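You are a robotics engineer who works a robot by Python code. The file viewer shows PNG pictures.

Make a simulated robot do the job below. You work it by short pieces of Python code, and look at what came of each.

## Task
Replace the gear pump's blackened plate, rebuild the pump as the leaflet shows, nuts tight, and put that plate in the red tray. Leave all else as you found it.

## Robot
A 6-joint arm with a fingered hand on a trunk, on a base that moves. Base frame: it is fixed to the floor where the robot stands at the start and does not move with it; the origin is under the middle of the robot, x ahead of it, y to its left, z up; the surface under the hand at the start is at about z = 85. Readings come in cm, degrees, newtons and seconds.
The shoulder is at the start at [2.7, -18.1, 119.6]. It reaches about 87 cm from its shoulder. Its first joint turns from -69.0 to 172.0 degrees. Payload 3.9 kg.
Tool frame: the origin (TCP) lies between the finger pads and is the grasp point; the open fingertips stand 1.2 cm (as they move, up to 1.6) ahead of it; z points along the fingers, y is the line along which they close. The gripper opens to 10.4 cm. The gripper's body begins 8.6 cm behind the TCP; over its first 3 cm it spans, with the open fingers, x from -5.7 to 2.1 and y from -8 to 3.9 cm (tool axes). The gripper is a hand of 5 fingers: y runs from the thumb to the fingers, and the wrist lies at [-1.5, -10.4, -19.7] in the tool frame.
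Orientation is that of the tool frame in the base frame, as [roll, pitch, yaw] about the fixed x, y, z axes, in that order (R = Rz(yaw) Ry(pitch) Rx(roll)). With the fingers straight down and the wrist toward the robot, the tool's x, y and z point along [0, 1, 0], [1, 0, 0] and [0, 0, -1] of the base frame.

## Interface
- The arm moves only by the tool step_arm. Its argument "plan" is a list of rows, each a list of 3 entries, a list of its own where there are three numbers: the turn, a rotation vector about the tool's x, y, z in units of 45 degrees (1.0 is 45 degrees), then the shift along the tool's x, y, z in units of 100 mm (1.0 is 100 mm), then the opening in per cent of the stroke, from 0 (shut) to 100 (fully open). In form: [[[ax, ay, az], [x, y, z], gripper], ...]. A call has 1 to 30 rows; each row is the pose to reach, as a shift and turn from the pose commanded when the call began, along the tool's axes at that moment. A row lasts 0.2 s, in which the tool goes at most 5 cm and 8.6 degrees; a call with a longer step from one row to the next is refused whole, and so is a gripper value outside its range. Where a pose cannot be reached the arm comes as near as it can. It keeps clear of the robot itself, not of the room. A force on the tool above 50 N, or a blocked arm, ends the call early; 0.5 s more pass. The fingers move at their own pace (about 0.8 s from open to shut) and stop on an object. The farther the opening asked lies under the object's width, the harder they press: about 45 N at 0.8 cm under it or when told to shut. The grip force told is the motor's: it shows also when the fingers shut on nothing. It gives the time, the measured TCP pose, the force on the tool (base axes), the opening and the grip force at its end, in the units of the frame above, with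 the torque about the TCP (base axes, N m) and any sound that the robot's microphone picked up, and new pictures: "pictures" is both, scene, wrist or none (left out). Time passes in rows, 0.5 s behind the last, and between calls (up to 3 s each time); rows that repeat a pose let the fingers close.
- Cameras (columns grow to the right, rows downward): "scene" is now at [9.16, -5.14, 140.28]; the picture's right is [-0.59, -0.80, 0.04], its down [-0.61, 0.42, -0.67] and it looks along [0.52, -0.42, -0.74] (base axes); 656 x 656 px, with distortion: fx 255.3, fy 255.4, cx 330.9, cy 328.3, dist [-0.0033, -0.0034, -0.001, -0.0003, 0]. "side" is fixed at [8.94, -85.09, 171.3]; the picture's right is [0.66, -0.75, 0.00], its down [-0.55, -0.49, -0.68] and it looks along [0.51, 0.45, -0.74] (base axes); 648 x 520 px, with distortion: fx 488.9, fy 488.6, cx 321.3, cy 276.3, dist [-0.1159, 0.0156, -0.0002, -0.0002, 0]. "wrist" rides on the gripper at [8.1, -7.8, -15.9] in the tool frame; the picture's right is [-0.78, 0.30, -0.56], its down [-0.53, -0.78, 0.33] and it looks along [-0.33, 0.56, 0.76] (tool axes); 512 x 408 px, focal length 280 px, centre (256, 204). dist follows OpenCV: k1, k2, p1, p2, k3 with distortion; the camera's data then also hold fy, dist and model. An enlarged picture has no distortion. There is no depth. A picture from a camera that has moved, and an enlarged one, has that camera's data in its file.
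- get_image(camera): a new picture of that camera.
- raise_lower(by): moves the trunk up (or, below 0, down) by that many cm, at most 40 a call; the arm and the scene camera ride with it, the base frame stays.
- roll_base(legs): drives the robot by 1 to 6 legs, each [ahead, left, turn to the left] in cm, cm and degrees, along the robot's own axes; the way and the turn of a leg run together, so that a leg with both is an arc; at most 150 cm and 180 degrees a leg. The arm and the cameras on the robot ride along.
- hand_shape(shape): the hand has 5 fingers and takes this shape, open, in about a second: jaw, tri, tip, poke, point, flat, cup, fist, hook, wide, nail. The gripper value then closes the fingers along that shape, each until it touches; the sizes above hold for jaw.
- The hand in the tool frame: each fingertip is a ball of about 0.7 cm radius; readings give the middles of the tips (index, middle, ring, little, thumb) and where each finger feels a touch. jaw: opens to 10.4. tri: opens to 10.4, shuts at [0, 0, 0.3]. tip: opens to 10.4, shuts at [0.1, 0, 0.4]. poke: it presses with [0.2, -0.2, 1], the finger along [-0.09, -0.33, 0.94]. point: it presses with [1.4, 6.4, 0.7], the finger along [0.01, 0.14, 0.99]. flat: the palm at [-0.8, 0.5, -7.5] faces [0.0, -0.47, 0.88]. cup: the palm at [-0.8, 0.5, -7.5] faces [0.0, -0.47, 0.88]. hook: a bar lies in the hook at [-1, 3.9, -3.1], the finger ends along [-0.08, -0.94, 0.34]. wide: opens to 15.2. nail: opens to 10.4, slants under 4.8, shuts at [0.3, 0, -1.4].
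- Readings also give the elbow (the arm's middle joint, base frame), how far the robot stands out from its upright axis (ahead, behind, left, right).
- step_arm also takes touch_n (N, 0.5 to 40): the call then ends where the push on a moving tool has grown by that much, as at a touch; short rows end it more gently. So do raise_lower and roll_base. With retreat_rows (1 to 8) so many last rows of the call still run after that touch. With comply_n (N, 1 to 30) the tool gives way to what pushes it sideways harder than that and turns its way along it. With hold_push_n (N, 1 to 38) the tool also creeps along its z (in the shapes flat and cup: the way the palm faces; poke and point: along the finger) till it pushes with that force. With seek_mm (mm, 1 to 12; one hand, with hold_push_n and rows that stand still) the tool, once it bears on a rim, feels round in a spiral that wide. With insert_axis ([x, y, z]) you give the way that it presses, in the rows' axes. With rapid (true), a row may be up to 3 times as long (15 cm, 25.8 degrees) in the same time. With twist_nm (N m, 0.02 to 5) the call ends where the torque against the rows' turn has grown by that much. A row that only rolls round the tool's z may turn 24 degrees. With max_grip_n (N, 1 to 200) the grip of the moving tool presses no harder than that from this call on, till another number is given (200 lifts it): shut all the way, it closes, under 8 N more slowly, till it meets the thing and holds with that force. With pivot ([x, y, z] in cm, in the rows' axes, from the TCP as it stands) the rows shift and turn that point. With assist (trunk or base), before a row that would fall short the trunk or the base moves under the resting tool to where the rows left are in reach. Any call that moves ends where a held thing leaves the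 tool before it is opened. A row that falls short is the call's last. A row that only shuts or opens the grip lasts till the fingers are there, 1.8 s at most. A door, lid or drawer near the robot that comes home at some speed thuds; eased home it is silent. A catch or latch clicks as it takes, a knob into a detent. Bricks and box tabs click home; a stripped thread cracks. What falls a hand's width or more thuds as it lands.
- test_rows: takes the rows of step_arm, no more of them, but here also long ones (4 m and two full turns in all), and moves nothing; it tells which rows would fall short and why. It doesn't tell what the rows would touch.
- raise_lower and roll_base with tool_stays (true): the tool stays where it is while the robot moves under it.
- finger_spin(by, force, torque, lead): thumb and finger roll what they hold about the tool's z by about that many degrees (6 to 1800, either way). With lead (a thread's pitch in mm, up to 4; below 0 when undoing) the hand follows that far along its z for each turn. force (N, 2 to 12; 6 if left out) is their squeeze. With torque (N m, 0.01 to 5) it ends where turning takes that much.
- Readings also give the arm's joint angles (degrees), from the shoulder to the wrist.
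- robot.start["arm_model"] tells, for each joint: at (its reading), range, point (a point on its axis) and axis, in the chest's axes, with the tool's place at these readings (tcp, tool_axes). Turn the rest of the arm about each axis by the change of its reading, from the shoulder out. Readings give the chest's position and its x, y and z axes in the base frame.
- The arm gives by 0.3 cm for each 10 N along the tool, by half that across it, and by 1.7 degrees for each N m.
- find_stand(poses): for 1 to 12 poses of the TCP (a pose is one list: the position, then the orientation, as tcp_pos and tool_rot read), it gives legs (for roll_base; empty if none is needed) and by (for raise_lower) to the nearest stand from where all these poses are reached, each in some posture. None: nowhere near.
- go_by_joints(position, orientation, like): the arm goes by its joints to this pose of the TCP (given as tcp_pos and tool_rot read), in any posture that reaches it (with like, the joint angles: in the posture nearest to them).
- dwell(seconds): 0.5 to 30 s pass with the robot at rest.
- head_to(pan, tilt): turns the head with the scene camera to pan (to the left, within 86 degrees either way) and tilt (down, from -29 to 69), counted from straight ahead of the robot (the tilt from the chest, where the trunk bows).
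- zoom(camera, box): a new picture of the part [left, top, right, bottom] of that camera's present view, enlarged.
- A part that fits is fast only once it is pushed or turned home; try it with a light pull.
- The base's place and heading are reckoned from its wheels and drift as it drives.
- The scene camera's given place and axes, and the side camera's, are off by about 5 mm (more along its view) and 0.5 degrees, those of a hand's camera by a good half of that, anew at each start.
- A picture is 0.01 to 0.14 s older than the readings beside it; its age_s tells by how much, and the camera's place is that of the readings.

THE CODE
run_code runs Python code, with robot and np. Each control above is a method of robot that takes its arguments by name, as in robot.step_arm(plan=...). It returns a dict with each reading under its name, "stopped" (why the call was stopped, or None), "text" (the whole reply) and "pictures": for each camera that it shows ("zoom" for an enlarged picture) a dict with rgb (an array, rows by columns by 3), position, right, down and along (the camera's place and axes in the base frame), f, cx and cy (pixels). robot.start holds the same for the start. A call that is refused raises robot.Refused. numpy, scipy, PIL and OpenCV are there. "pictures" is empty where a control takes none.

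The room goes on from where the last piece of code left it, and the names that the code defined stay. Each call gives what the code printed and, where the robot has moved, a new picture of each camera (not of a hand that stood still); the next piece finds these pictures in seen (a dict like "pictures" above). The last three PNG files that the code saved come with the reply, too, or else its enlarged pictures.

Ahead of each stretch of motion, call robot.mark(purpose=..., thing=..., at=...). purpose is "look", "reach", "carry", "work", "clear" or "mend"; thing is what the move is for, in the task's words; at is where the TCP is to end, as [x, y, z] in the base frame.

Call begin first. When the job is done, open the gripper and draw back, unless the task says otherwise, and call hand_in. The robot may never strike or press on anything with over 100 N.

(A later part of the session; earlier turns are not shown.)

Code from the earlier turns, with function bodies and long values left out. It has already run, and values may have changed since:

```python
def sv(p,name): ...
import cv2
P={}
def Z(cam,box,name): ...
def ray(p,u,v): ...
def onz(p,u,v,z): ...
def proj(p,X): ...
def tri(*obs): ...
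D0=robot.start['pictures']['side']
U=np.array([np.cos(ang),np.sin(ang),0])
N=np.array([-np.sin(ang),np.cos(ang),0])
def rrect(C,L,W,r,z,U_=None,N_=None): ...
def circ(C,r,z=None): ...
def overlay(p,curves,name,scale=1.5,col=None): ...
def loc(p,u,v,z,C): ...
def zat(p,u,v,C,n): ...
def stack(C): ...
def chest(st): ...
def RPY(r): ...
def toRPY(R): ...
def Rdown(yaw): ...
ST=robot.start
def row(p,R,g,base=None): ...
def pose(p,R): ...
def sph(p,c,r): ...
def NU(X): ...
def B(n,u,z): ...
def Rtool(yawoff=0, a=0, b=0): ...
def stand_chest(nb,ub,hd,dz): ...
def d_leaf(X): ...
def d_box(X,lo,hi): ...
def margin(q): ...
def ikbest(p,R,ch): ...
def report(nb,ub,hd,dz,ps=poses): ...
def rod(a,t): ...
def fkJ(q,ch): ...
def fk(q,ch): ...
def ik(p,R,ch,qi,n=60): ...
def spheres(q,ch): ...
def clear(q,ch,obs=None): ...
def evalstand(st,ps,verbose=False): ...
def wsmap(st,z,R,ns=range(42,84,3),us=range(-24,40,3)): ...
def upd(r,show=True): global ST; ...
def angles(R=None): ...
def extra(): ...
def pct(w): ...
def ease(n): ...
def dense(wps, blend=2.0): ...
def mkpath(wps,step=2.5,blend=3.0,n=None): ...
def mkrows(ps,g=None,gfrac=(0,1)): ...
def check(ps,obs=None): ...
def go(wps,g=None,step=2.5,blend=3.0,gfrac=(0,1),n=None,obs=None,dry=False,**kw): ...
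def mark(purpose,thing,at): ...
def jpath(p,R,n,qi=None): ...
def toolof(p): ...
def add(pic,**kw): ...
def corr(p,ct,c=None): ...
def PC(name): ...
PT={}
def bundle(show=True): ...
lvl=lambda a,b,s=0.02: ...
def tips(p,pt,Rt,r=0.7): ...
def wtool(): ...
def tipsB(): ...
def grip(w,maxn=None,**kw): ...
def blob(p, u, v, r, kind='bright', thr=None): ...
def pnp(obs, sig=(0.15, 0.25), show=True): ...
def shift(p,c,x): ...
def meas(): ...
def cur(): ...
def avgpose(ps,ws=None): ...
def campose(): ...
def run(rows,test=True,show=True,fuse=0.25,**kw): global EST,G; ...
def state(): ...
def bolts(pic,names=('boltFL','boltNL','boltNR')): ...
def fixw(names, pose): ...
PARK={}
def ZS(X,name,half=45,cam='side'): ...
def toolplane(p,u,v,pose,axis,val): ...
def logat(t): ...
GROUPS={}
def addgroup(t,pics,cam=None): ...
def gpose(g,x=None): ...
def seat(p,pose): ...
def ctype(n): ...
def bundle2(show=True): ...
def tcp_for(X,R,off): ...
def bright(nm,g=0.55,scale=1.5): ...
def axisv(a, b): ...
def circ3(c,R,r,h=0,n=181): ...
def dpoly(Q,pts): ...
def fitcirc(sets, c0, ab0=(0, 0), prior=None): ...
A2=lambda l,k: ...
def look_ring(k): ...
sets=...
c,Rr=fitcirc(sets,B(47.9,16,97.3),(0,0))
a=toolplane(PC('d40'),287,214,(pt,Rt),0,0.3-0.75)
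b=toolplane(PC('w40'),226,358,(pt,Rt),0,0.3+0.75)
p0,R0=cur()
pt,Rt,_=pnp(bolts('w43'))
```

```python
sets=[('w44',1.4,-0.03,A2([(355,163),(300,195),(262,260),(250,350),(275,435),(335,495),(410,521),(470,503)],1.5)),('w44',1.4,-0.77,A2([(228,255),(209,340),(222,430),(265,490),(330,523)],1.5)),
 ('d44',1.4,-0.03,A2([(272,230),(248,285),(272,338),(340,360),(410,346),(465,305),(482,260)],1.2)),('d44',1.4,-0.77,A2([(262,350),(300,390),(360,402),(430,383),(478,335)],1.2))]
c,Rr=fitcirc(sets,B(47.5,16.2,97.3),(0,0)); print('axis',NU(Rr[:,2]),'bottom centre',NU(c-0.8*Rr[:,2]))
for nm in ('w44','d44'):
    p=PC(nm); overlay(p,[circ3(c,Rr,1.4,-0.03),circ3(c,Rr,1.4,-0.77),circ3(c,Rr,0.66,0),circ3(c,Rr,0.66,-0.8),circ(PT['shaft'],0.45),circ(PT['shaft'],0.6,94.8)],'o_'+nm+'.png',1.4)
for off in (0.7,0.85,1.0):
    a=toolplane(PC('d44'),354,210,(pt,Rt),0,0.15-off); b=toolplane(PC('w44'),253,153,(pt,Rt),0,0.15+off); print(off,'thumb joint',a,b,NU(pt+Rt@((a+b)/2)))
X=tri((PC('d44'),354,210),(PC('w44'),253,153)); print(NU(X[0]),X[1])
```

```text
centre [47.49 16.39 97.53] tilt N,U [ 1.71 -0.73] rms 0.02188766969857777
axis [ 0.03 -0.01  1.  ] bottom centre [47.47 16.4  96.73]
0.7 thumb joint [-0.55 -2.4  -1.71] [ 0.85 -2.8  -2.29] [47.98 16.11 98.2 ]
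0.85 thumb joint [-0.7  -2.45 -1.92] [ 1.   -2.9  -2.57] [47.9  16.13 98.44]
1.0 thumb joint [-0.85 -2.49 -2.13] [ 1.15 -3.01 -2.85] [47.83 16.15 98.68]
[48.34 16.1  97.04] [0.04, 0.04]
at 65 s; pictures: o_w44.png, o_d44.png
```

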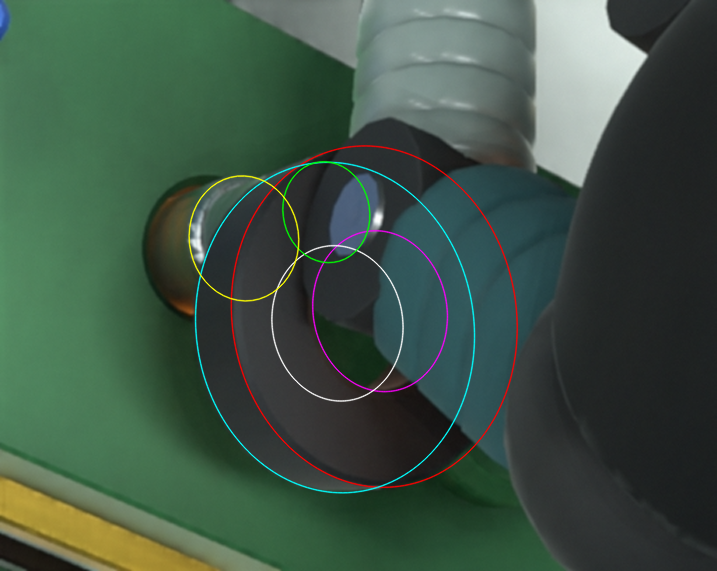

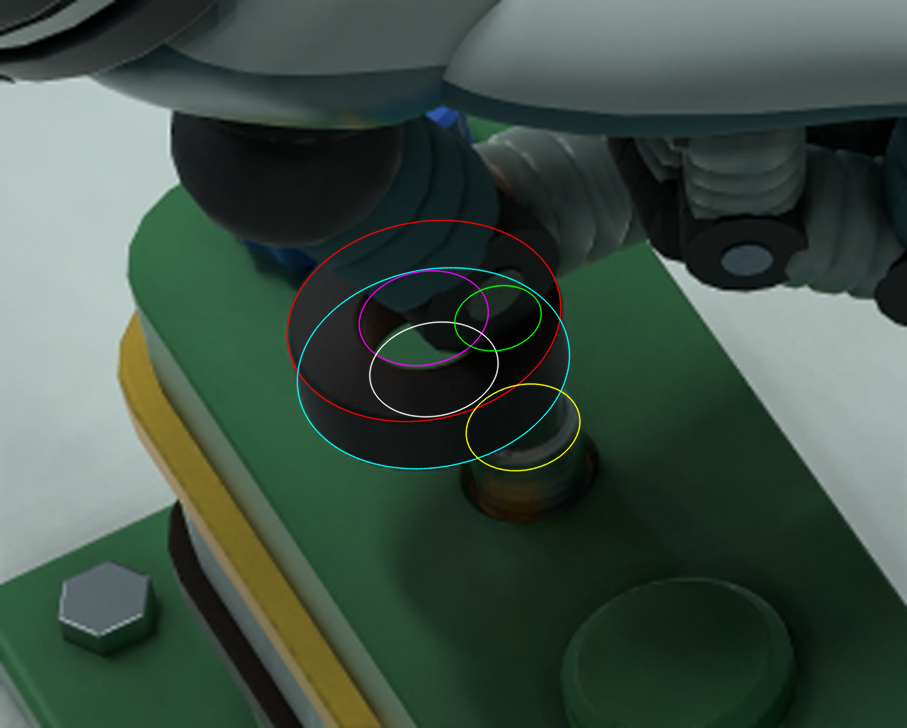

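```python
def ring_auto(c0,R0,wn,dn,rad=1.4,H=0.8,iters=3):
    # silhouette fit of the dark ring against the green cover / light table in both views
    c,Rr=c0,R0
    for it in range(iters):
        sets=[]
        for nm in (wn,dn):
            p=PC(nm); im=cv2.GaussianBlur(p['rgb'].astype(float),(0,0),1.0); g=im[...,1]-(im[...,0]+im[...,2])/2
            A=proj(p,circ3(c,Rr,rad,-0.03,73)); Bq=proj(p,circ3(c,Rr,rad,-H+0.03,73)); hull=cv2.convexHull(np.vstack([A,Bq]).astype(np.float32),returnPoints=False)[:,0]
            ctr=np.vstack([A,Bq]).mean(0); S={0:[],1:[]}; L=0.35*p['f']/np.linalg.norm(c-p['position'])
            for i in hull:
                q=np.vstack([A,Bq])[i]; d=(q-ctr)/np.linalg.norm(q-ctr); ts=np.arange(-L,L,1.); xy=q+ts[:,None]*d
                if xy.min()<1 or xy[:,0].max()>im.shape[1]-2 or xy[:,1].max()>im.shape[0]-2: continue
                gv=cv2.remap(g.astype(np.float32),xy[None,:,0].astype(np.float32),xy[None,:,1].astype(np.float32),cv2.INTER_LINEAR)[0]
                bv=im[xy[:,1].astype(int),xy[:,0].astype(int)]
                if gv[:4].max()<3 and gv[-4:].min()>9 and bv[-1,1]>bv[-1,2]*1.25:
                    j=np.argmax(gv>gv[-4:].mean()*0.4); S[int(i>=len(A))].append(xy[j])
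            for k in S:
                if S[k]: sets.append((nm,rad,[-0.03,-H+0.03][k],S[k]))
        ab=np.degrees(np.arcsin(NU(Rr[:,2])[:2])); c,Rr=fitcirc(sets,c,ab,prior=lambda x:(x[3:]-ab)/30)
    print([(s[0],len(s[3])) for s in sets],'bottom centre',NU(c-H*Rr[:,2])); return c,Rr
def look2(k,c,Rr):
    Z('wrist',[60,190,340,408],'w%d'%(k+1)); pt,Rt,_=pnp(bolts('w%d'%(k+1))); Z('wrist',[205,255,295,340],'w%d'%k); fixw(['w%d'%k],(pt,Rt)); ZS(B(47.8,16,96.2),'d%d'%k,16)
    try: c,Rr=ring_auto(c,Rr,'w%d'%k,'d%d'%k)
    except Exception as e: print('fit failed',e)
    bright('d%d'%k,scale=1.0)
    for nm in ('w%d'%k,'d%d'%k):
        p=PC(nm); overlay(p,[circ3(c,Rr,1.4,-0.03),circ3(c,Rr,1.4,-0.77),circ3(c,Rr,0.66,-0.8),circ(PT['shaft'],0.45,96.72)],'o_'+nm+'.png',1.2)
    return c,Rr
c,Rr=ring_auto(c,Rr,'w44','d44',iters=1)
p0,R0=cur()
go([(p0+0.25*N-0.1*U+[0,0,-0.04],R0)],n=5); extra()
c,Rr=look2(46,c,Rr)
```

```text
centre [47.5  16.37 97.5 ] tilt N,U [ 1.61 -0.57] rms 0.024471449719534324
[('w44', 11), ('w44', 31), ('d44', 10), ('d44', 25)] bottom centre [47.47 16.38 96.7 ]
check: margin 22.2 max dq 0.8 {'leaf': (12.4, 'hand'), 'pump': (9.4, 'hand'), 'table': (15.2, 'fore'), 'col': (2.7, 'upper')} q end [  8.  13.   0. 121.   6. -92.  21.]
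t 65.7 stop: None | F(NUz) [-1.01  0.48  0.6 ] T [ 0.   -0.02 -0.01] w 0.0 gf 6.5 q [8.2, 12.9, 0.0, 122.1, 6.1, -92.7, 21.4]
   meas avg [50.77 15.98 96.18] [-0.13 -4.97 -0.11] EST [50.82 15.98 96.14] [-0.13 -4.98 -0.07]
shape: nail | fingertips: [[0.36, 0.27, -1.44], [-0.87, -0.24, -5.9], [-2.58, -0.41, -6.67], [-3.69, -0.54, -7.01], [0.12, -0.47, -1.67]] | joints allow a turn about the tool's z of: [70.0, -110.0]
pnp [50.76 15.96 96.15] [-0.04 -4.98 -0.07] by cam [50.72 15.99 96.2 ] read [50.82 15.98 96.14] res [-0. -0.  0.  0. -0. -0.]
centre [47.66 16.4  97.63] tilt N,U [ 3.11 -7.74] rms 0.0820826261721781
centre [47.71 16.45 97.73] tilt N,U [ 9.5  -2.21] rms 0.03642961603160003
centre [47.73 16.46 97.69] tilt N,U [12.96  0.64] rms 0.039335080316966184
[('w46', 6), ('w46', 28), ('d46', 9), ('d46', 22)] bottom centre [47.55 16.45 96.91]
at 66 s; pictures: scene, wrist, side, b_d46.png, o_w46.png, o_d46.png
```

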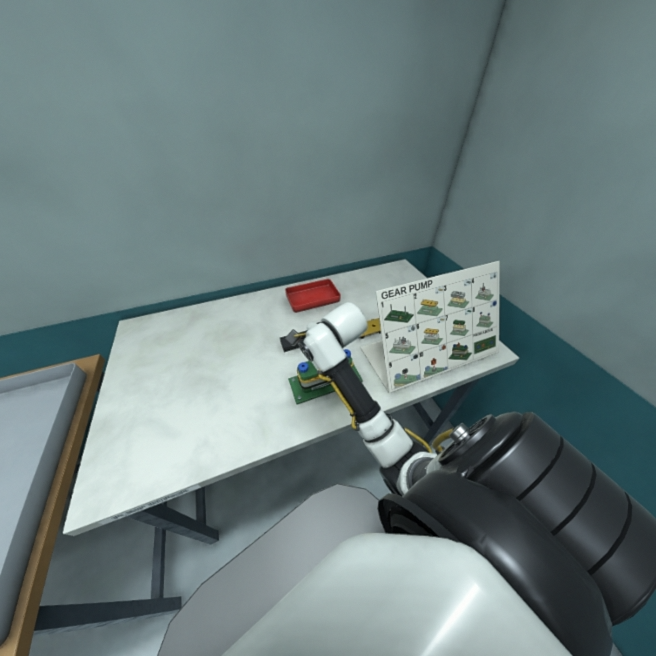

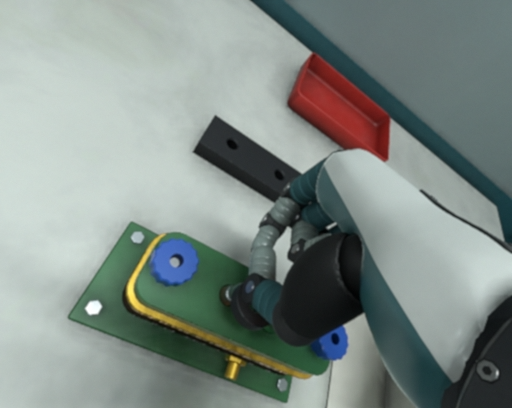

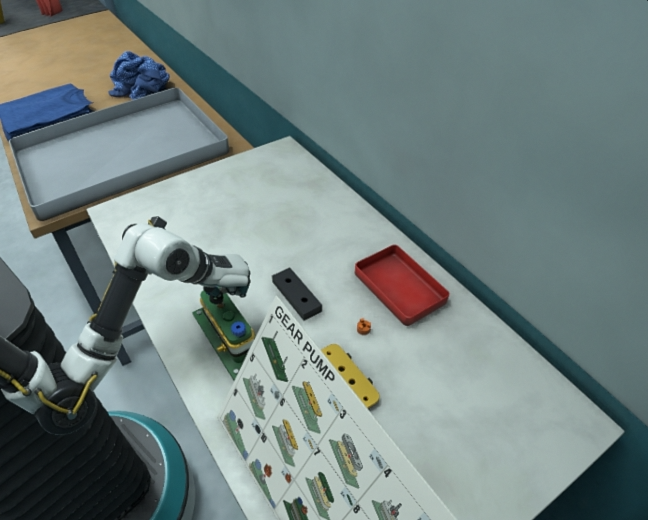

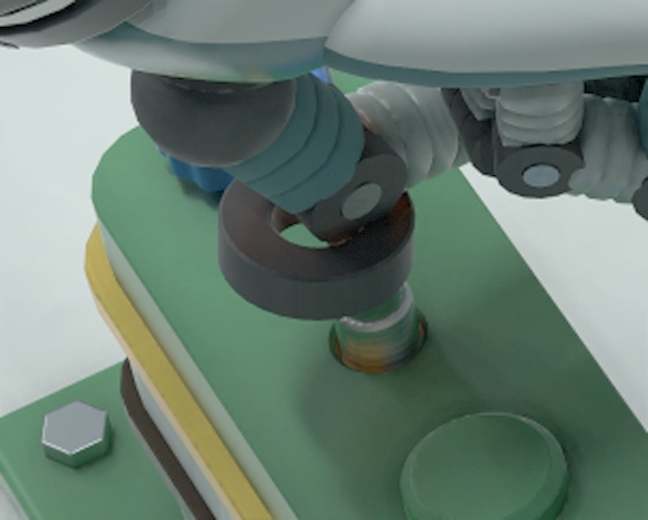

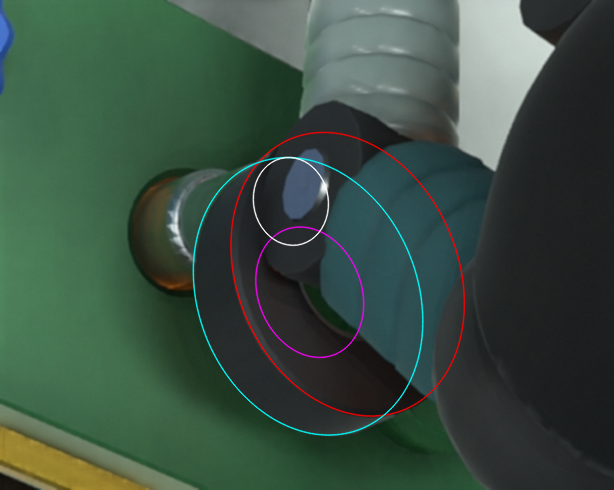

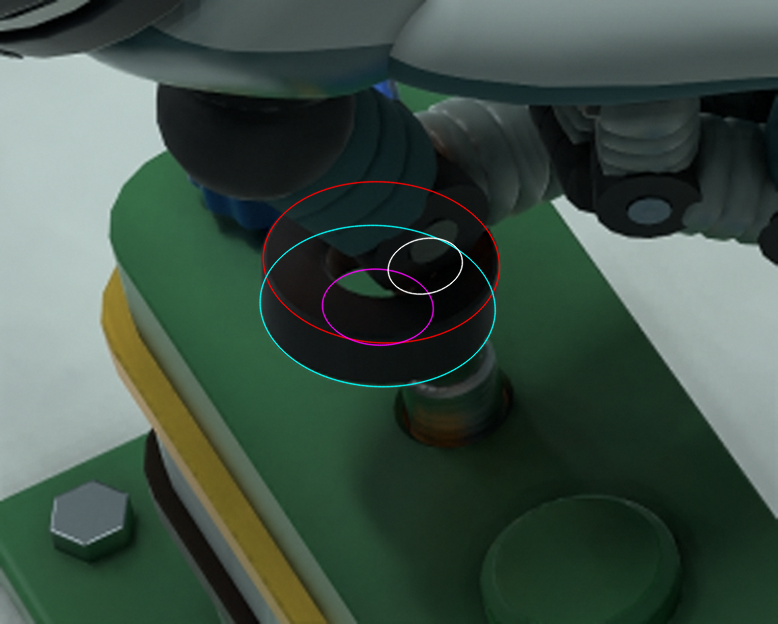

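```python
p0,R0=cur()
go([(p0+0.3*N-0.33*U+[0,0,-0.03],R0)],n=6); extra()
c,Rr=look2(48,c+0.2*N-0.15*U,Rr)
```

```text
check: margin 22.7 max dq 0.8 {'leaf': (12.5, 'hand'), 'pump': (9.3, 'hand'), 'table': (15.1, 'fore'), 'col': (2.3, 'upper')} q end [  9.  12.   0. 121.   5. -92.  21.]
t 67.2 stop: None | F(NUz) [ 0.21  0.77 -0.2 ] T [ 0.01  0.02 -0.04] w 0.0 gf 5.7 q [9.0, 12.0, 0.0, 121.2, 5.4, -92.6, 20.8]
   meas avg [51.16 15.6  96.12] [-0.11 -4.97 -0.03] EST [51.13 15.63 96.11] [-0.13 -4.98 -0.06]
shape: nail | fingertips: [[0.36, 0.27, -1.44], [-0.87, -0.24, -5.9], [-2.58, -0.41, -6.67], [-3.69, -0.54, -7.01], [0.12, -0.47, -1.67]] | joints allow a turn about the tool's z of: [70.0, -110.0]
pnp [51.12 15.62 96.12] [-0.03 -4.96  0.01] by cam [51.22 15.58 96.13] read [51.13 15.63 96.11] res [ 0.   -0.   -0.    0.01 -0.   -0.  ]
centre [47.74 16.29 97.6 ] tilt N,U [12.4  -1.14] rms 0.13275595694326936
centre [47.6  16.36 97.47] tilt N,U [ 7.56 -0.99] rms 0.08718689797689026
centre [47.55 16.38 97.46] tilt N,U [ 2.5  -2.64] rms 0.05248365906861289
[('w48', 3), ('w48', 21), ('d48', 12), ('d48', 23)] bottom centre [47.52 16.42 96.66]
at 67 s; pictures: scene, wrist, side, b_d48.png, o_w48.png, o_d48.png
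```

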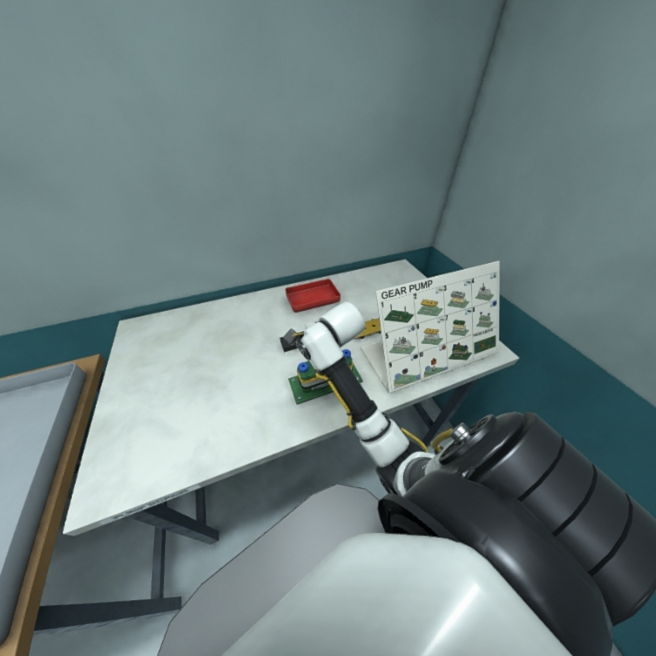

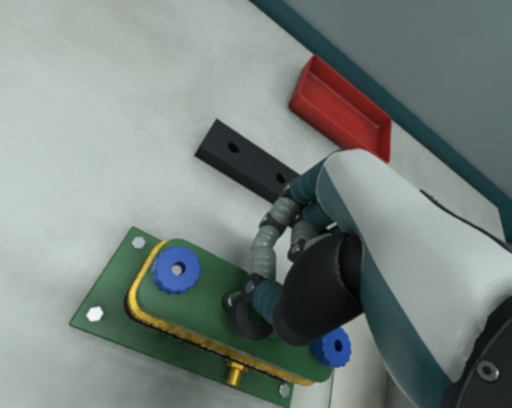

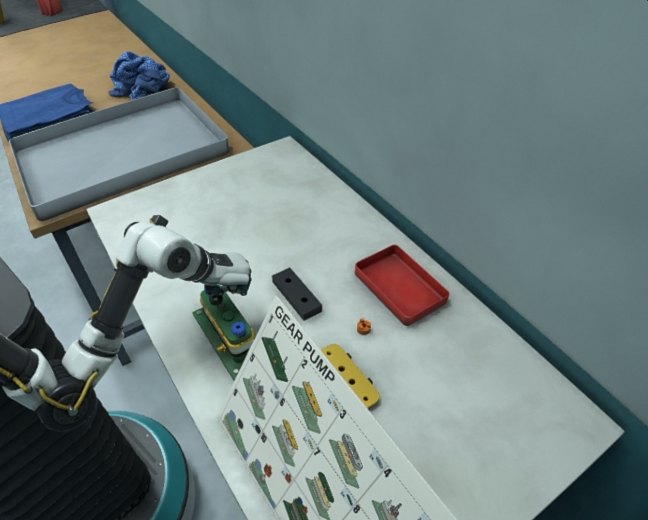

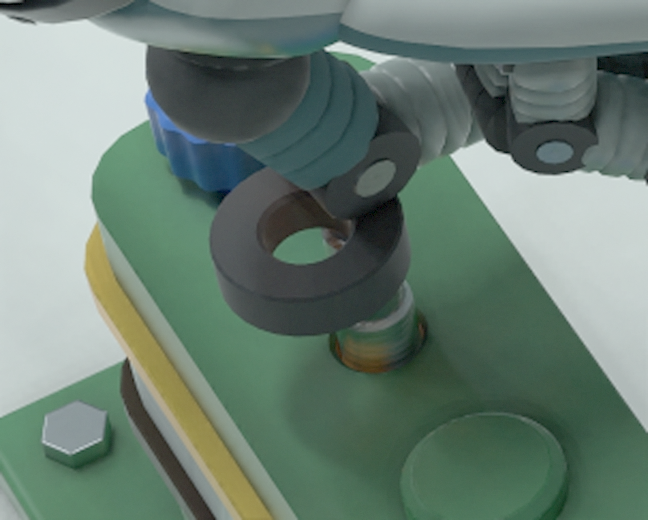

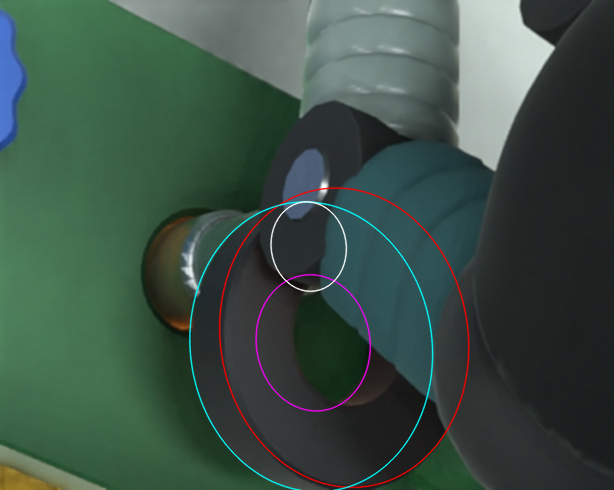

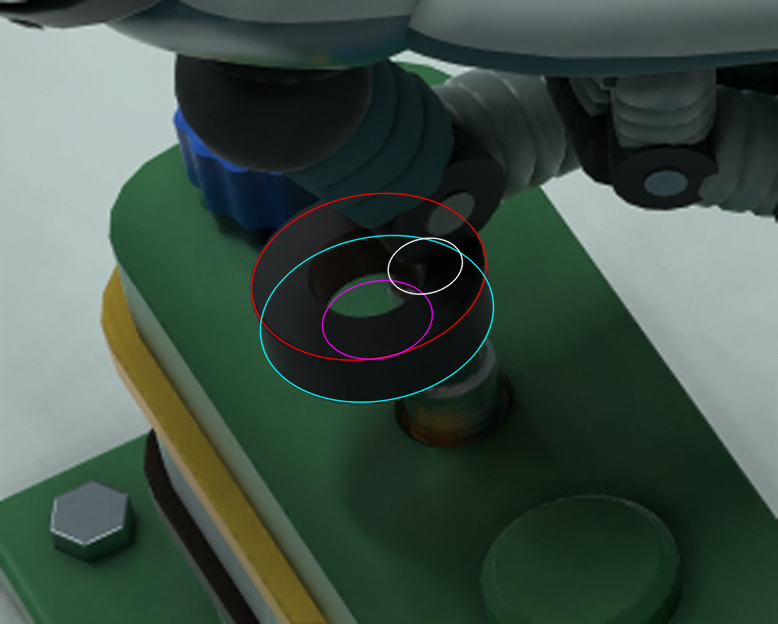

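```python
g=gpose(GROUPS[47.5]); print('w0.92 knuckle disc',toolplane(PC('d16'),210,323,g,0,-0.55),'tip',logat(47.5)['fingertips'][4])
g=toolof(P['w29']); print('w3.4 disc',toolplane(PC('d17'),98,419,g,0,-0.55),'tip',logat(50.8)['fingertips'][4])
l=logat(54.9); g=(np.array(l['tcp_pos']),RPY(l['tool_rot'])); print('w1.37 disc',toolplane(PC('d19'),146,358,g,0,-0.55),l['fingertips'][4])
g=toolof(P['w48']); print('closed disc',toolplane(PC('d48'),376,178,g,0,-0.55),ST['fingertips'][4])
g=toolof(P['w35']); print('w0.5 disc',toolplane(PC('d21'),189,258,g,0,-0.55),logat(56.3)['fingertips'][4])
A2=lambda l,k:np.array(l,float)/k
sets=[('d48',1.4,-0.03,[(222,205),(211,245),(235,287),(300,302),(360,287),(398,245)]),('d48',1.4,-0.77,[(222,292),(255,324),(310,335),(370,315),(405,275)]),
('w48',1.4,-0.03,A2([(255,225),(228,280),(223,350),(250,425),(300,475),(365,487),(420,462)],1.2)),('w48',1.4,-0.77,A2([(205,260),(190,330),(200,400),(235,460)],1.2))]
c,Rr=fitcirc(sets,B(47.5,16.4,97.5),(0,0))
print('bore radius',[np.linalg.norm(onz(PC('d48'),*uv,c[2])[:2]-c[:2]).round(2) for uv in [(257,235),(300,265),(355,215)]])
```

```text
w0.92 knuckle disc [-0.55 -3.14 -1.71] tip [0.24, -1.17, -1.49]
w3.4 disc [-0.55 -4.51 -1.38] tip [0.23, -2.55, -1.48]
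w1.37 disc [-0.55 -3.74 -1.59] [0.19, -1.59, -1.32]
closed disc [-0.55 -2.38 -1.69] [0.12, -0.47, -1.67]
w0.5 disc [-0.55 -2.8  -1.87] [0.29, -0.86, -1.81]
centre [47.55 16.38 97.46] tilt N,U [ 1.31 -0.14] rms 0.01970043811445812
bore radius [np.float64(0.71), np.float64(0.71), np.float64(0.71)]
at 67 s; pictures: none, as the robot has not moved
```

```python
EST=toolof(P['w48']); p0,R0=cur(); G=0.
p1=p0+[0,0,0.14]+0.2*U
run([row(p0+[0,0,0.07]+0.05*U,R0,0),row(p1,R0,0),row(p1,R0,pct(1.0)),row(p1,R0,pct(1.0))]); extra(); print(tipsB()[[0,4]])
def look3(k,c,Rr,box=(195,235,305,345)):
    Z('wrist',[60,190,340,408],'w%d'%(k+1)); pt,Rt,_=pnp(bolts('w%d'%(k+1))); Z('wrist',list(box),'w%d'%k); fixw(['w%d'%k],(pt,Rt)); ZS(B(47.8,16,96.2),'d%d'%k,16)
    global EST
    EST=(pt,avgpose([(pt,Rt),EST])[1]); print('thumb',tipsB()[4])
    try: c,Rr=ring_auto(c,Rr,'w%d'%k,'d%d'%k,iters=4)
    except Exception as e: print('fit failed',e)
    bright('d%d'%k,scale=1.0)
    for nm in ('w%d'%k,'d%d'%k):
        p=PC(nm); overlay(p,[circ3(c,Rr,1.4,-0.03),circ3(c,Rr,1.4,-0.77),circ3(c,Rr,0.66,-0.8),circ(PT['shaft'],0.45,96.72)],'o_'+nm+'.png',1.2)
    return c,Rr
c,Rr=look3(50,c,Rr)
```

```text
t 68.7 stop: None | F(NUz) [-0.51  0.03 -0.6 ] T [ 0.04 -0.01  0.05] w 1.12 gf 0.1 q [9.0, 12.6, 0.0, 121.4, 6.0, -92.8, 21.1]
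   meas avg [51.17 15.85 96.27] [-0.14 -4.96 -0.08] EST [51.13 15.83 96.26] [-0.06 -4.96 -0.01]
mean force: [0.36, 0.01, 0.23] | shape: nail | fingertips: [[0.3, 1.27, -1.32], [-0.91, -0.35, -4.67], [-2.43, -0.66, -5.55], [-3.56, -0.81, -6.14], [0.2, -1.44, -1.56]] | joints allow a turn about the tool's z of: [70.0, -110.0]
[[52.4  15.64 97.6 ]
 [49.69 15.76 97.83]]
pnp [51.15 15.83 96.24] [-0.07 -4.96 -0.05] by cam [51.17 15.87 96.24] read [51.13 15.83 96.26] res [-0. -0.  0.  0. -0. -0.]
thumb [49.71 15.76 97.81]
centre [ 43.25  10.83 112.17] tilt N,U [ 1.46 -0.08] rms 0.0012175904194405994
centre [ 43.25  10.83 112.17] tilt N,U [ 1.46 -0.08] rms 0.0
centre [ 43.25  10.83 112.17] tilt N,U [ 1.46 -0.08] rms 0.0
centre [ 43.25  10.83 112.17] tilt N,U [ 1.46 -0.08] rms 0.0
[] bottom centre [ 43.23  10.83 111.37]
at 69 s; pictures: scene, wrist, side, b_d50.png, o_w50.png, o_d50.png
```

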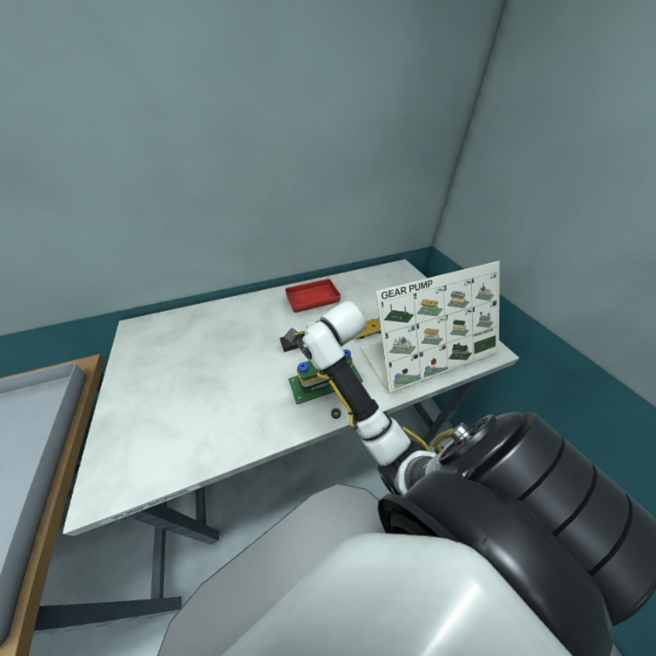

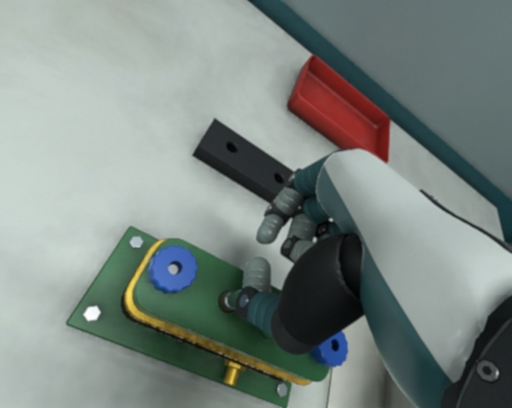

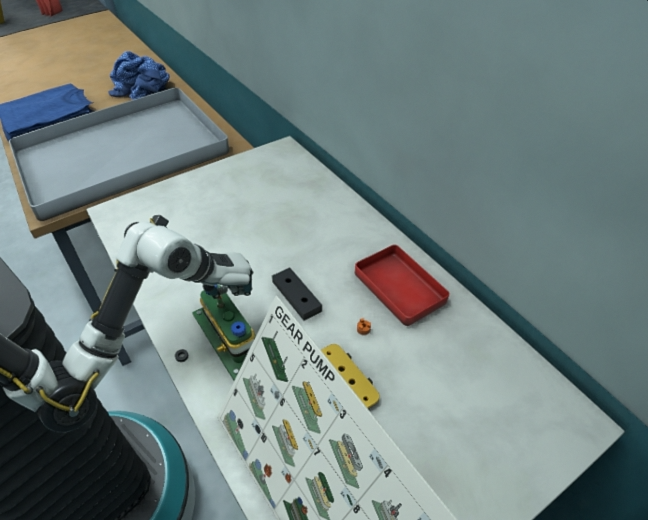

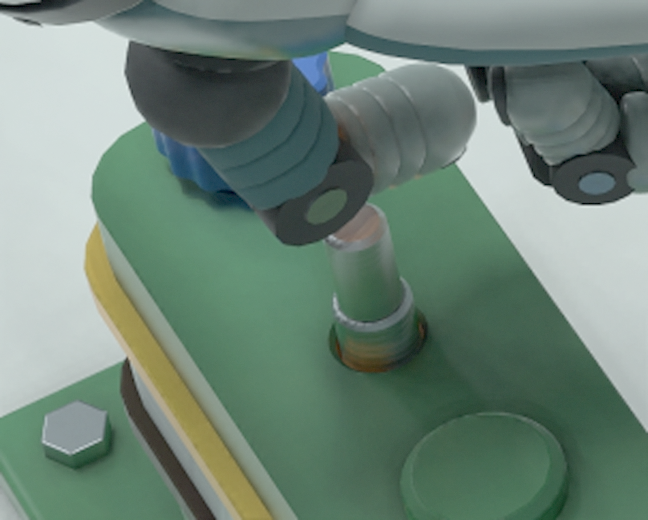

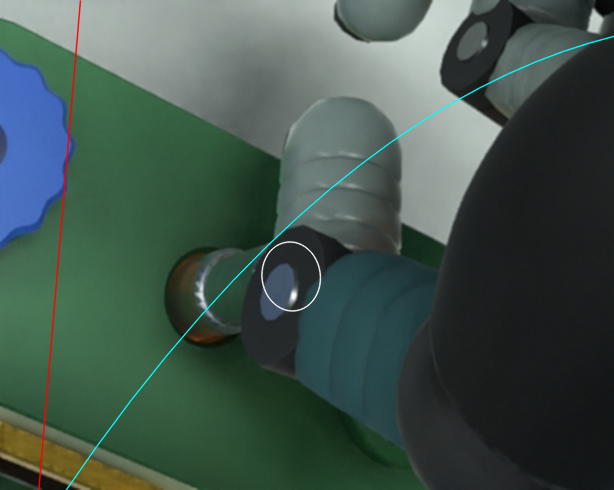

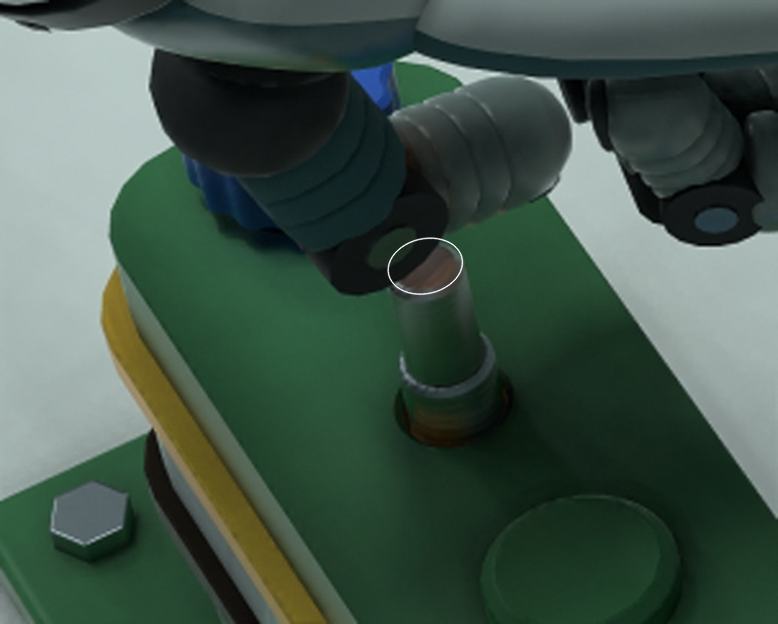

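```python
X=onz(corr(D0,'side'),181,355,85.6); print(NU(X))
ZS(X,'d52',30); ZS(X,'s52',30,'scene')
```

```text
[37.3  16.62 85.6 ]
at 69 s; pictures: d52.png, s52.png
```

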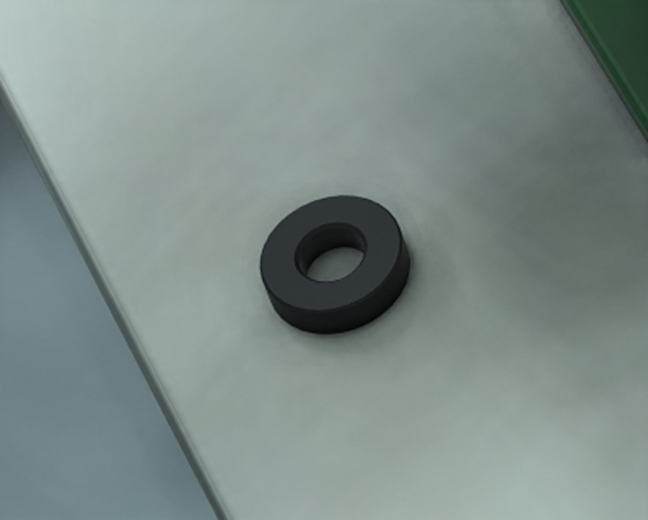

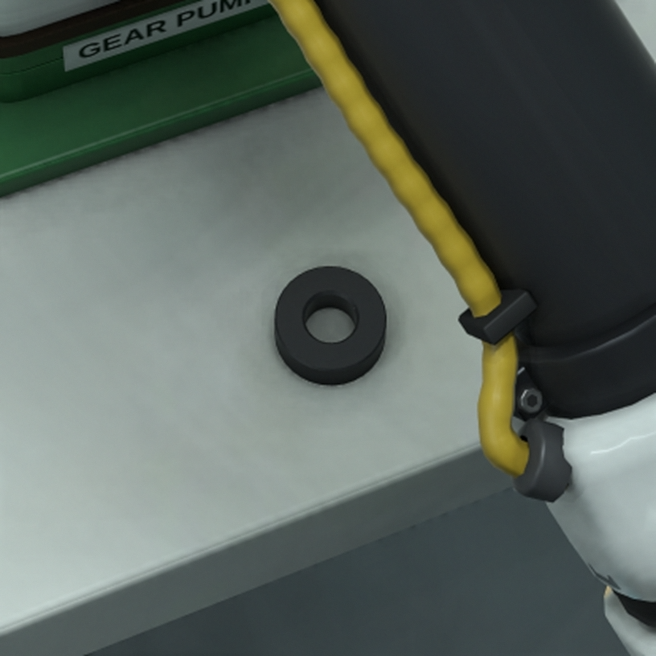

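```python
sets=[('d52',1.4,-0.03,[(261,265),(275,225),(340,195),(385,208),(401,240),(380,285),(320,309),(278,297)]),('d52',1.4,-0.77,[(275,310),(325,334),(380,316),(409,268)]),
('s52',1.4,-0.03,[(275,318),(290,282),(330,266),(370,281),(386,318),(368,355),(330,369),(292,354)]),('s52',1.4,-0.77,[(285,362),(330,385),(374,363)])]
c,Rr=fitcirc(sets,B(37.3,16.6,85.9),(0,0)); PARK['ring']=c.copy()
nL=PT['nutL'].copy(); nR=PT['nutR'].copy()
hi=np.array([nL[0],nL[1],99.3]); mark('reach','left nut',[nL[0],nL[1],95.45])
p0,R0=cur()
go([(p0+[0,0,2.2]-0.8*N-0.8*U,Rtool(2,-3)),(hi,Rtool(10))],g=pct(4.6),step=1.6,blend=1.5,gfrac=(0.3,1))
upd(robot.hand_shape(shape='tip')); G=100.
tgt=np.array([nL[0],nL[1],95.45])
go([(tgt,Rtool(10))],g=pct(3.9),n=6,gfrac=(0,0.7),max_grip_n=12); extra()
Z('wrist',[90,150,400,397],'w53'); Z('wrist',[195,200,315,296],'w54')
pt,Rt,_=pnp(bolts('w53',('boltFL','boltNL'))); fixw(['w53','w54'],(pt,Rt))
p=PC('w54'); overlay(p,tips(p,pt,Rt)+[circ(nL,0.42),circ(nL,1.35),circ(nL,1.35,94.05)],'o_w54.png',1.5)
```

```text
centre [37.42 16.74 85.91] tilt N,U [ 3.03 -1.08] rms 0.02540758392139365
check: margin 13.6 max dq 4.4 {'leaf': (12.8, 'hand'), 'pump': (9.8, 'hand'), 'table': (15.3, 'fore'), 'col': (-4.3, 'elbow')} q end [  13.   -1.    0.  126.   -4. -101.    3.]
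t 71.1 stop: None | F(NUz) [-0.25 -0.55  0.1 ] T [ 0.01 -0.01  0.02] w 4.68 gf 0.0 q [13.2, -1.4, 0.0, 126.3, -4.3, -102.2, 2.5]
   meas avg [48.27 11.34 99.23] [ 9.96 -0.06 -0.16] EST [48.32 11.46 99.28] [ 9.99 -0.01 -0.04]
t 72.0 stop: None | F(NUz) [-0.61  0.06  0.2 ] T [-0.01  0.01  0.02] w 9.67 gf 0.2 q [13.2, -1.4, 0.0, 126.3, -4.3, -102.2, 2.5]
check: margin 14.2 max dq 1.8 {'leaf': (17.4, 'hand'), 'pump': (9.0, 'hand'), 'table': (15.7, 'fore'), 'col': (-4.9, 'elbow')} q end [  8.  -1.   0. 123.  -4. -94.   3.]
t 73.9 stop: None | F(NUz) [-0.54 -0.48  0.4 ] T [-0.01  0.   -0.03] w 4.13 gf 4.5 q [8.2, -1.1, 0.0, 123.6, -4.1, -94.2, 3.0]
   meas avg [48.33 11.57 95.53] [9.93 0.1  0.17] EST [48.33 11.52 95.47] [9.98 0.03 0.04]
shape: tip | fingertips: [[0.02, 2.49, 0.37], [-0.91, -0.41, -4.81], [-2.43, -0.66, -5.55], [-3.56, -0.81, -6.14], [-0.04, -2.82, 0.33]] | joints allow a turn about the tool's z of: [0.0, -90.0]
pnp [48.3  11.59 95.53] [9.85 0.14 0.11] by cam [48.37 11.49 95.52] read [48.33 11.52 95.47] res [-0. -0.  0.  0.]
at 74 s; pictures: scene, wrist, side, w53.png, w54.png, o_w54.png
```

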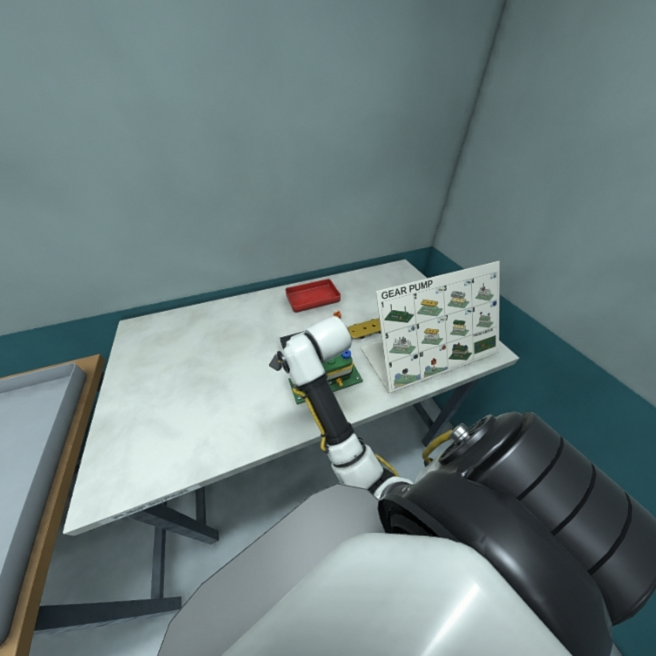

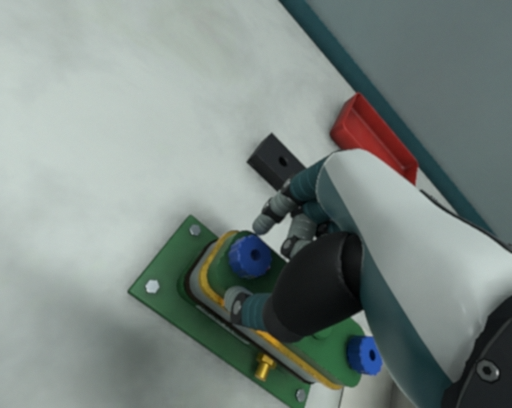

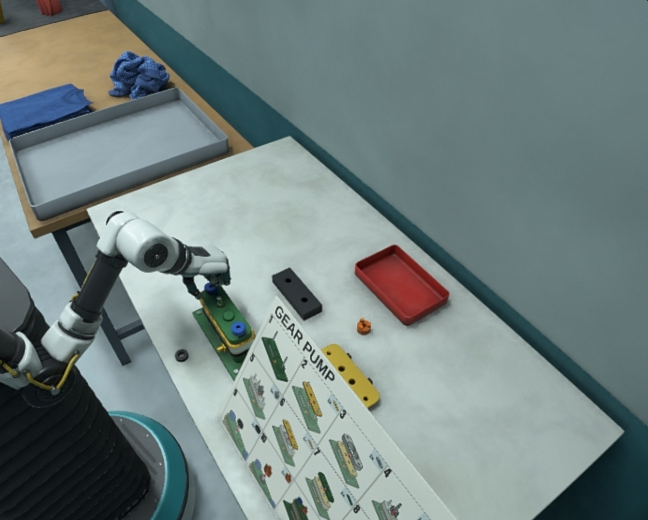

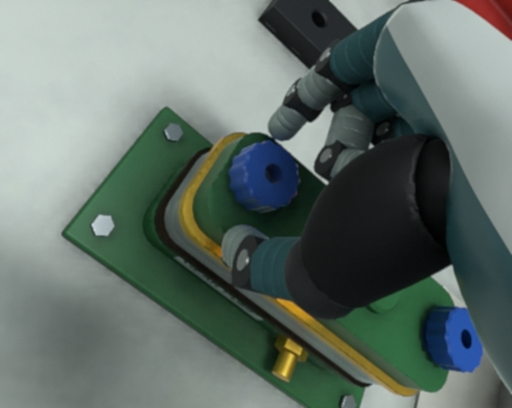

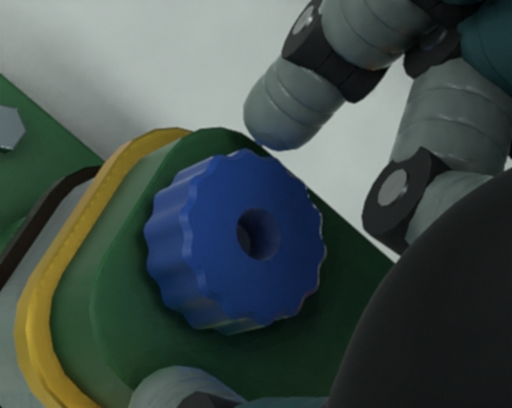

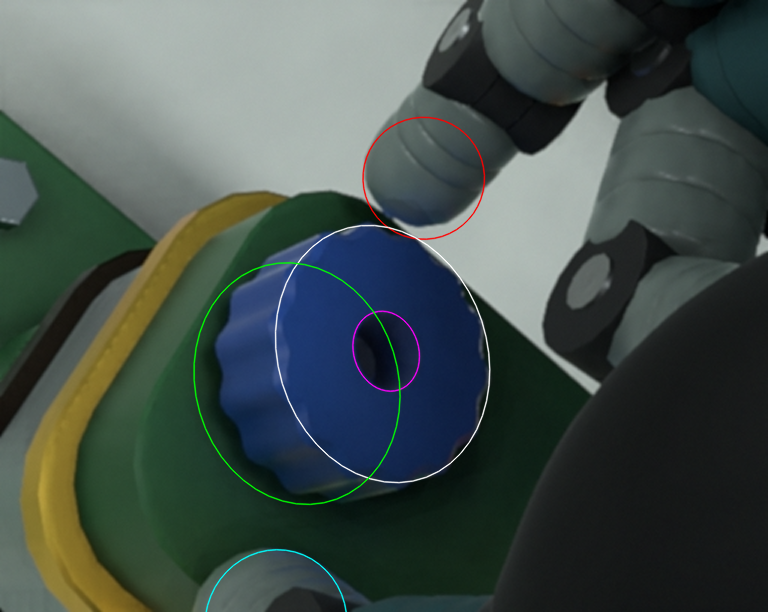

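```python
def after(r):
    global EST,G
    upd(r); EST=avgpose([meas(),campose()]); G=pct(r['grip_width']); print('   EST',NU(EST[0]),angles(EST[1])); extra()
mark('work','unscrew the left nut',cur()[0]+[0,0,1])
after(robot.finger_spin(by=-360,force=6,lead=-2))
def nutlook(k,X,bn=('boltFL','boltNL')):
    global EST
    Z('wrist',[90,150,400,397],'w%d'%(k+1)); Z('wrist',[195,200,315,296],'w%d'%k)
    pt,Rt,_=pnp(bolts('w%d'%(k+1),bn)); fixw(['w%d'%k],(pt,Rt)); EST=avgpose([(pt,Rt),EST],[2,1])
    p=PC('w%d'%k); overlay(p,[circ(X,0.42,X[2]+dz) for dz in (0,0.5,1.0)],'o_w.png',1.5,col=(255,255,0))
nutlook(55,nL)
```

```text
t 134.1 stop: None | F(NUz) [ 0.43 -0.73 -0.3 ] T [0.02 0.   0.  ] w 2.8 gf 0.3 q [16.8, 25.5, 0.0, 113.8, 60.1, -101.6, -40.2]
   EST [48.39 11.42 95.87] [79.97 -0.13 -0.42]
mean force: [-0.49, -0.14, -0.25] | shape: tip | fingertips: [[0.08, 2.25, 0.45], [-0.91, -0.41, -4.81], [-2.54, -0.7, -5.66], [-3.56, -0.81, -6.14], [-0.03, -2.2, 0.26]] | fingers rolled: -360.0 | strokes: 6
pnp [48.41 11.33 95.5 ] [79.74 -0.29 -0.48] by cam [48.3  11.47 95.88] read [48.39 11.42 95.87] res [-0.06  0.01  0.05 -0.01]
at 134 s; pictures: scene, wrist, side, w56.png, w55.png, o_w.png
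```

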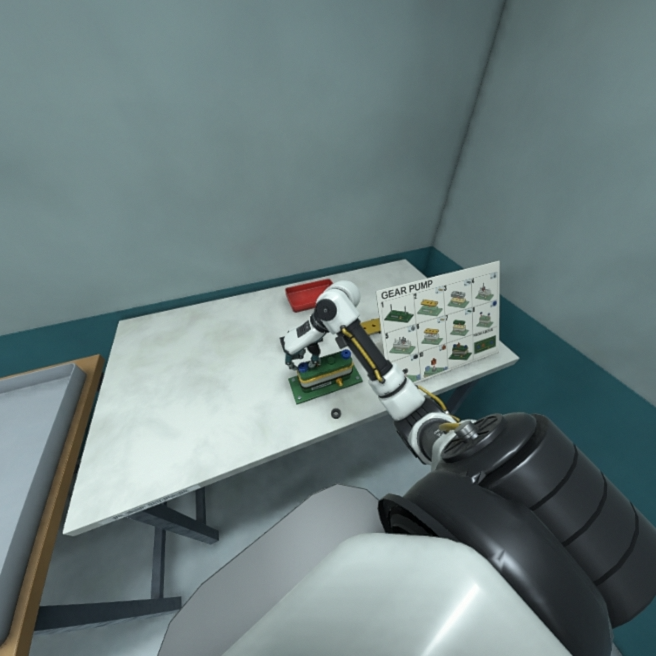

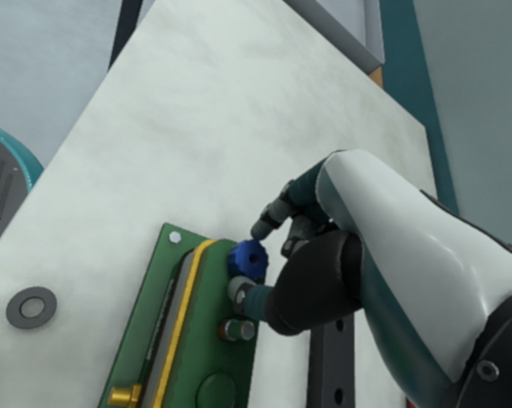

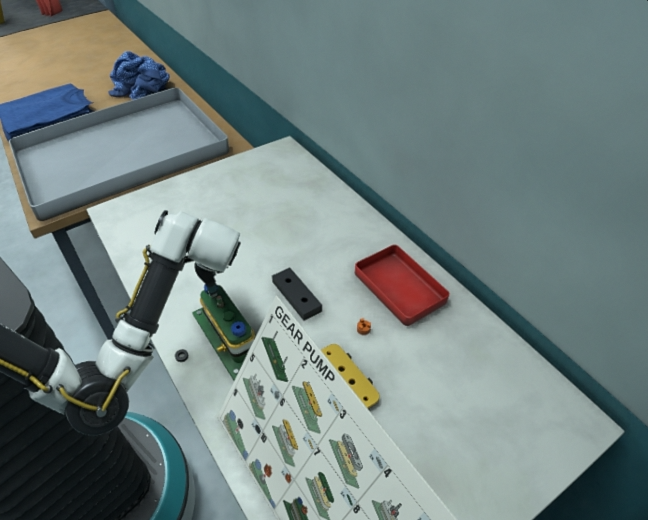

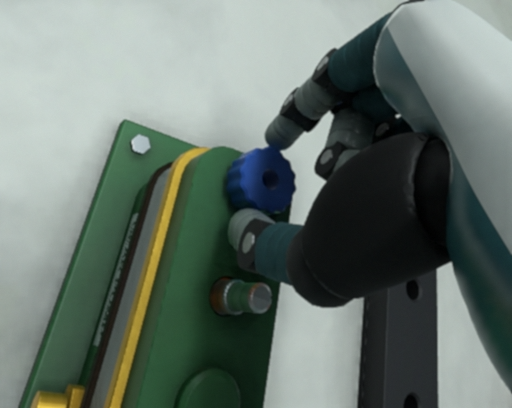

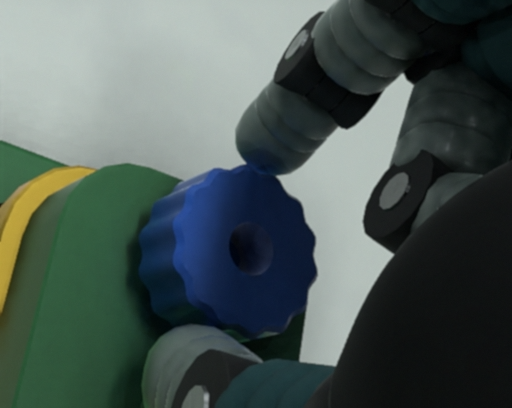

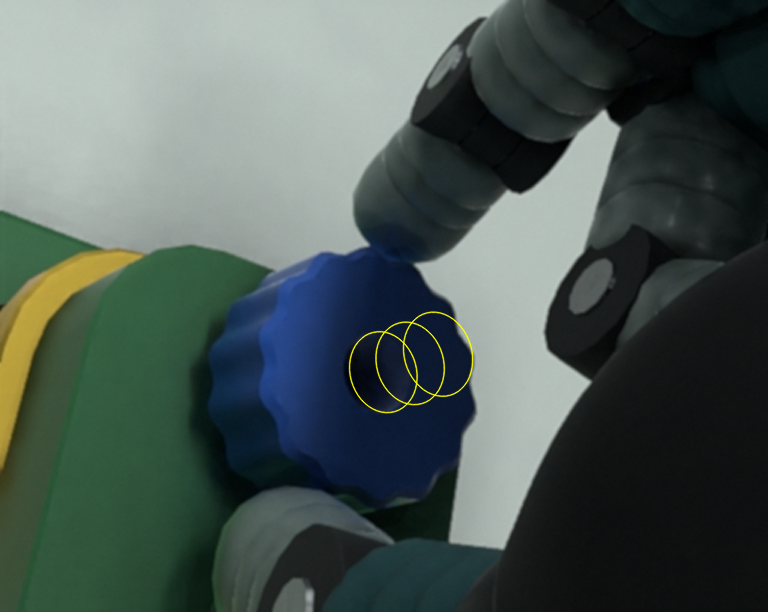

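```python
ZS(B(48.3,17,94),'s57',42,'scene'); Z('wrist',[150,210,390,402],'w57'); Z('wrist',[0,200,200,360],'w58')
```

```text
at 134 s; pictures: s57.png, w57.png, w58.png
```

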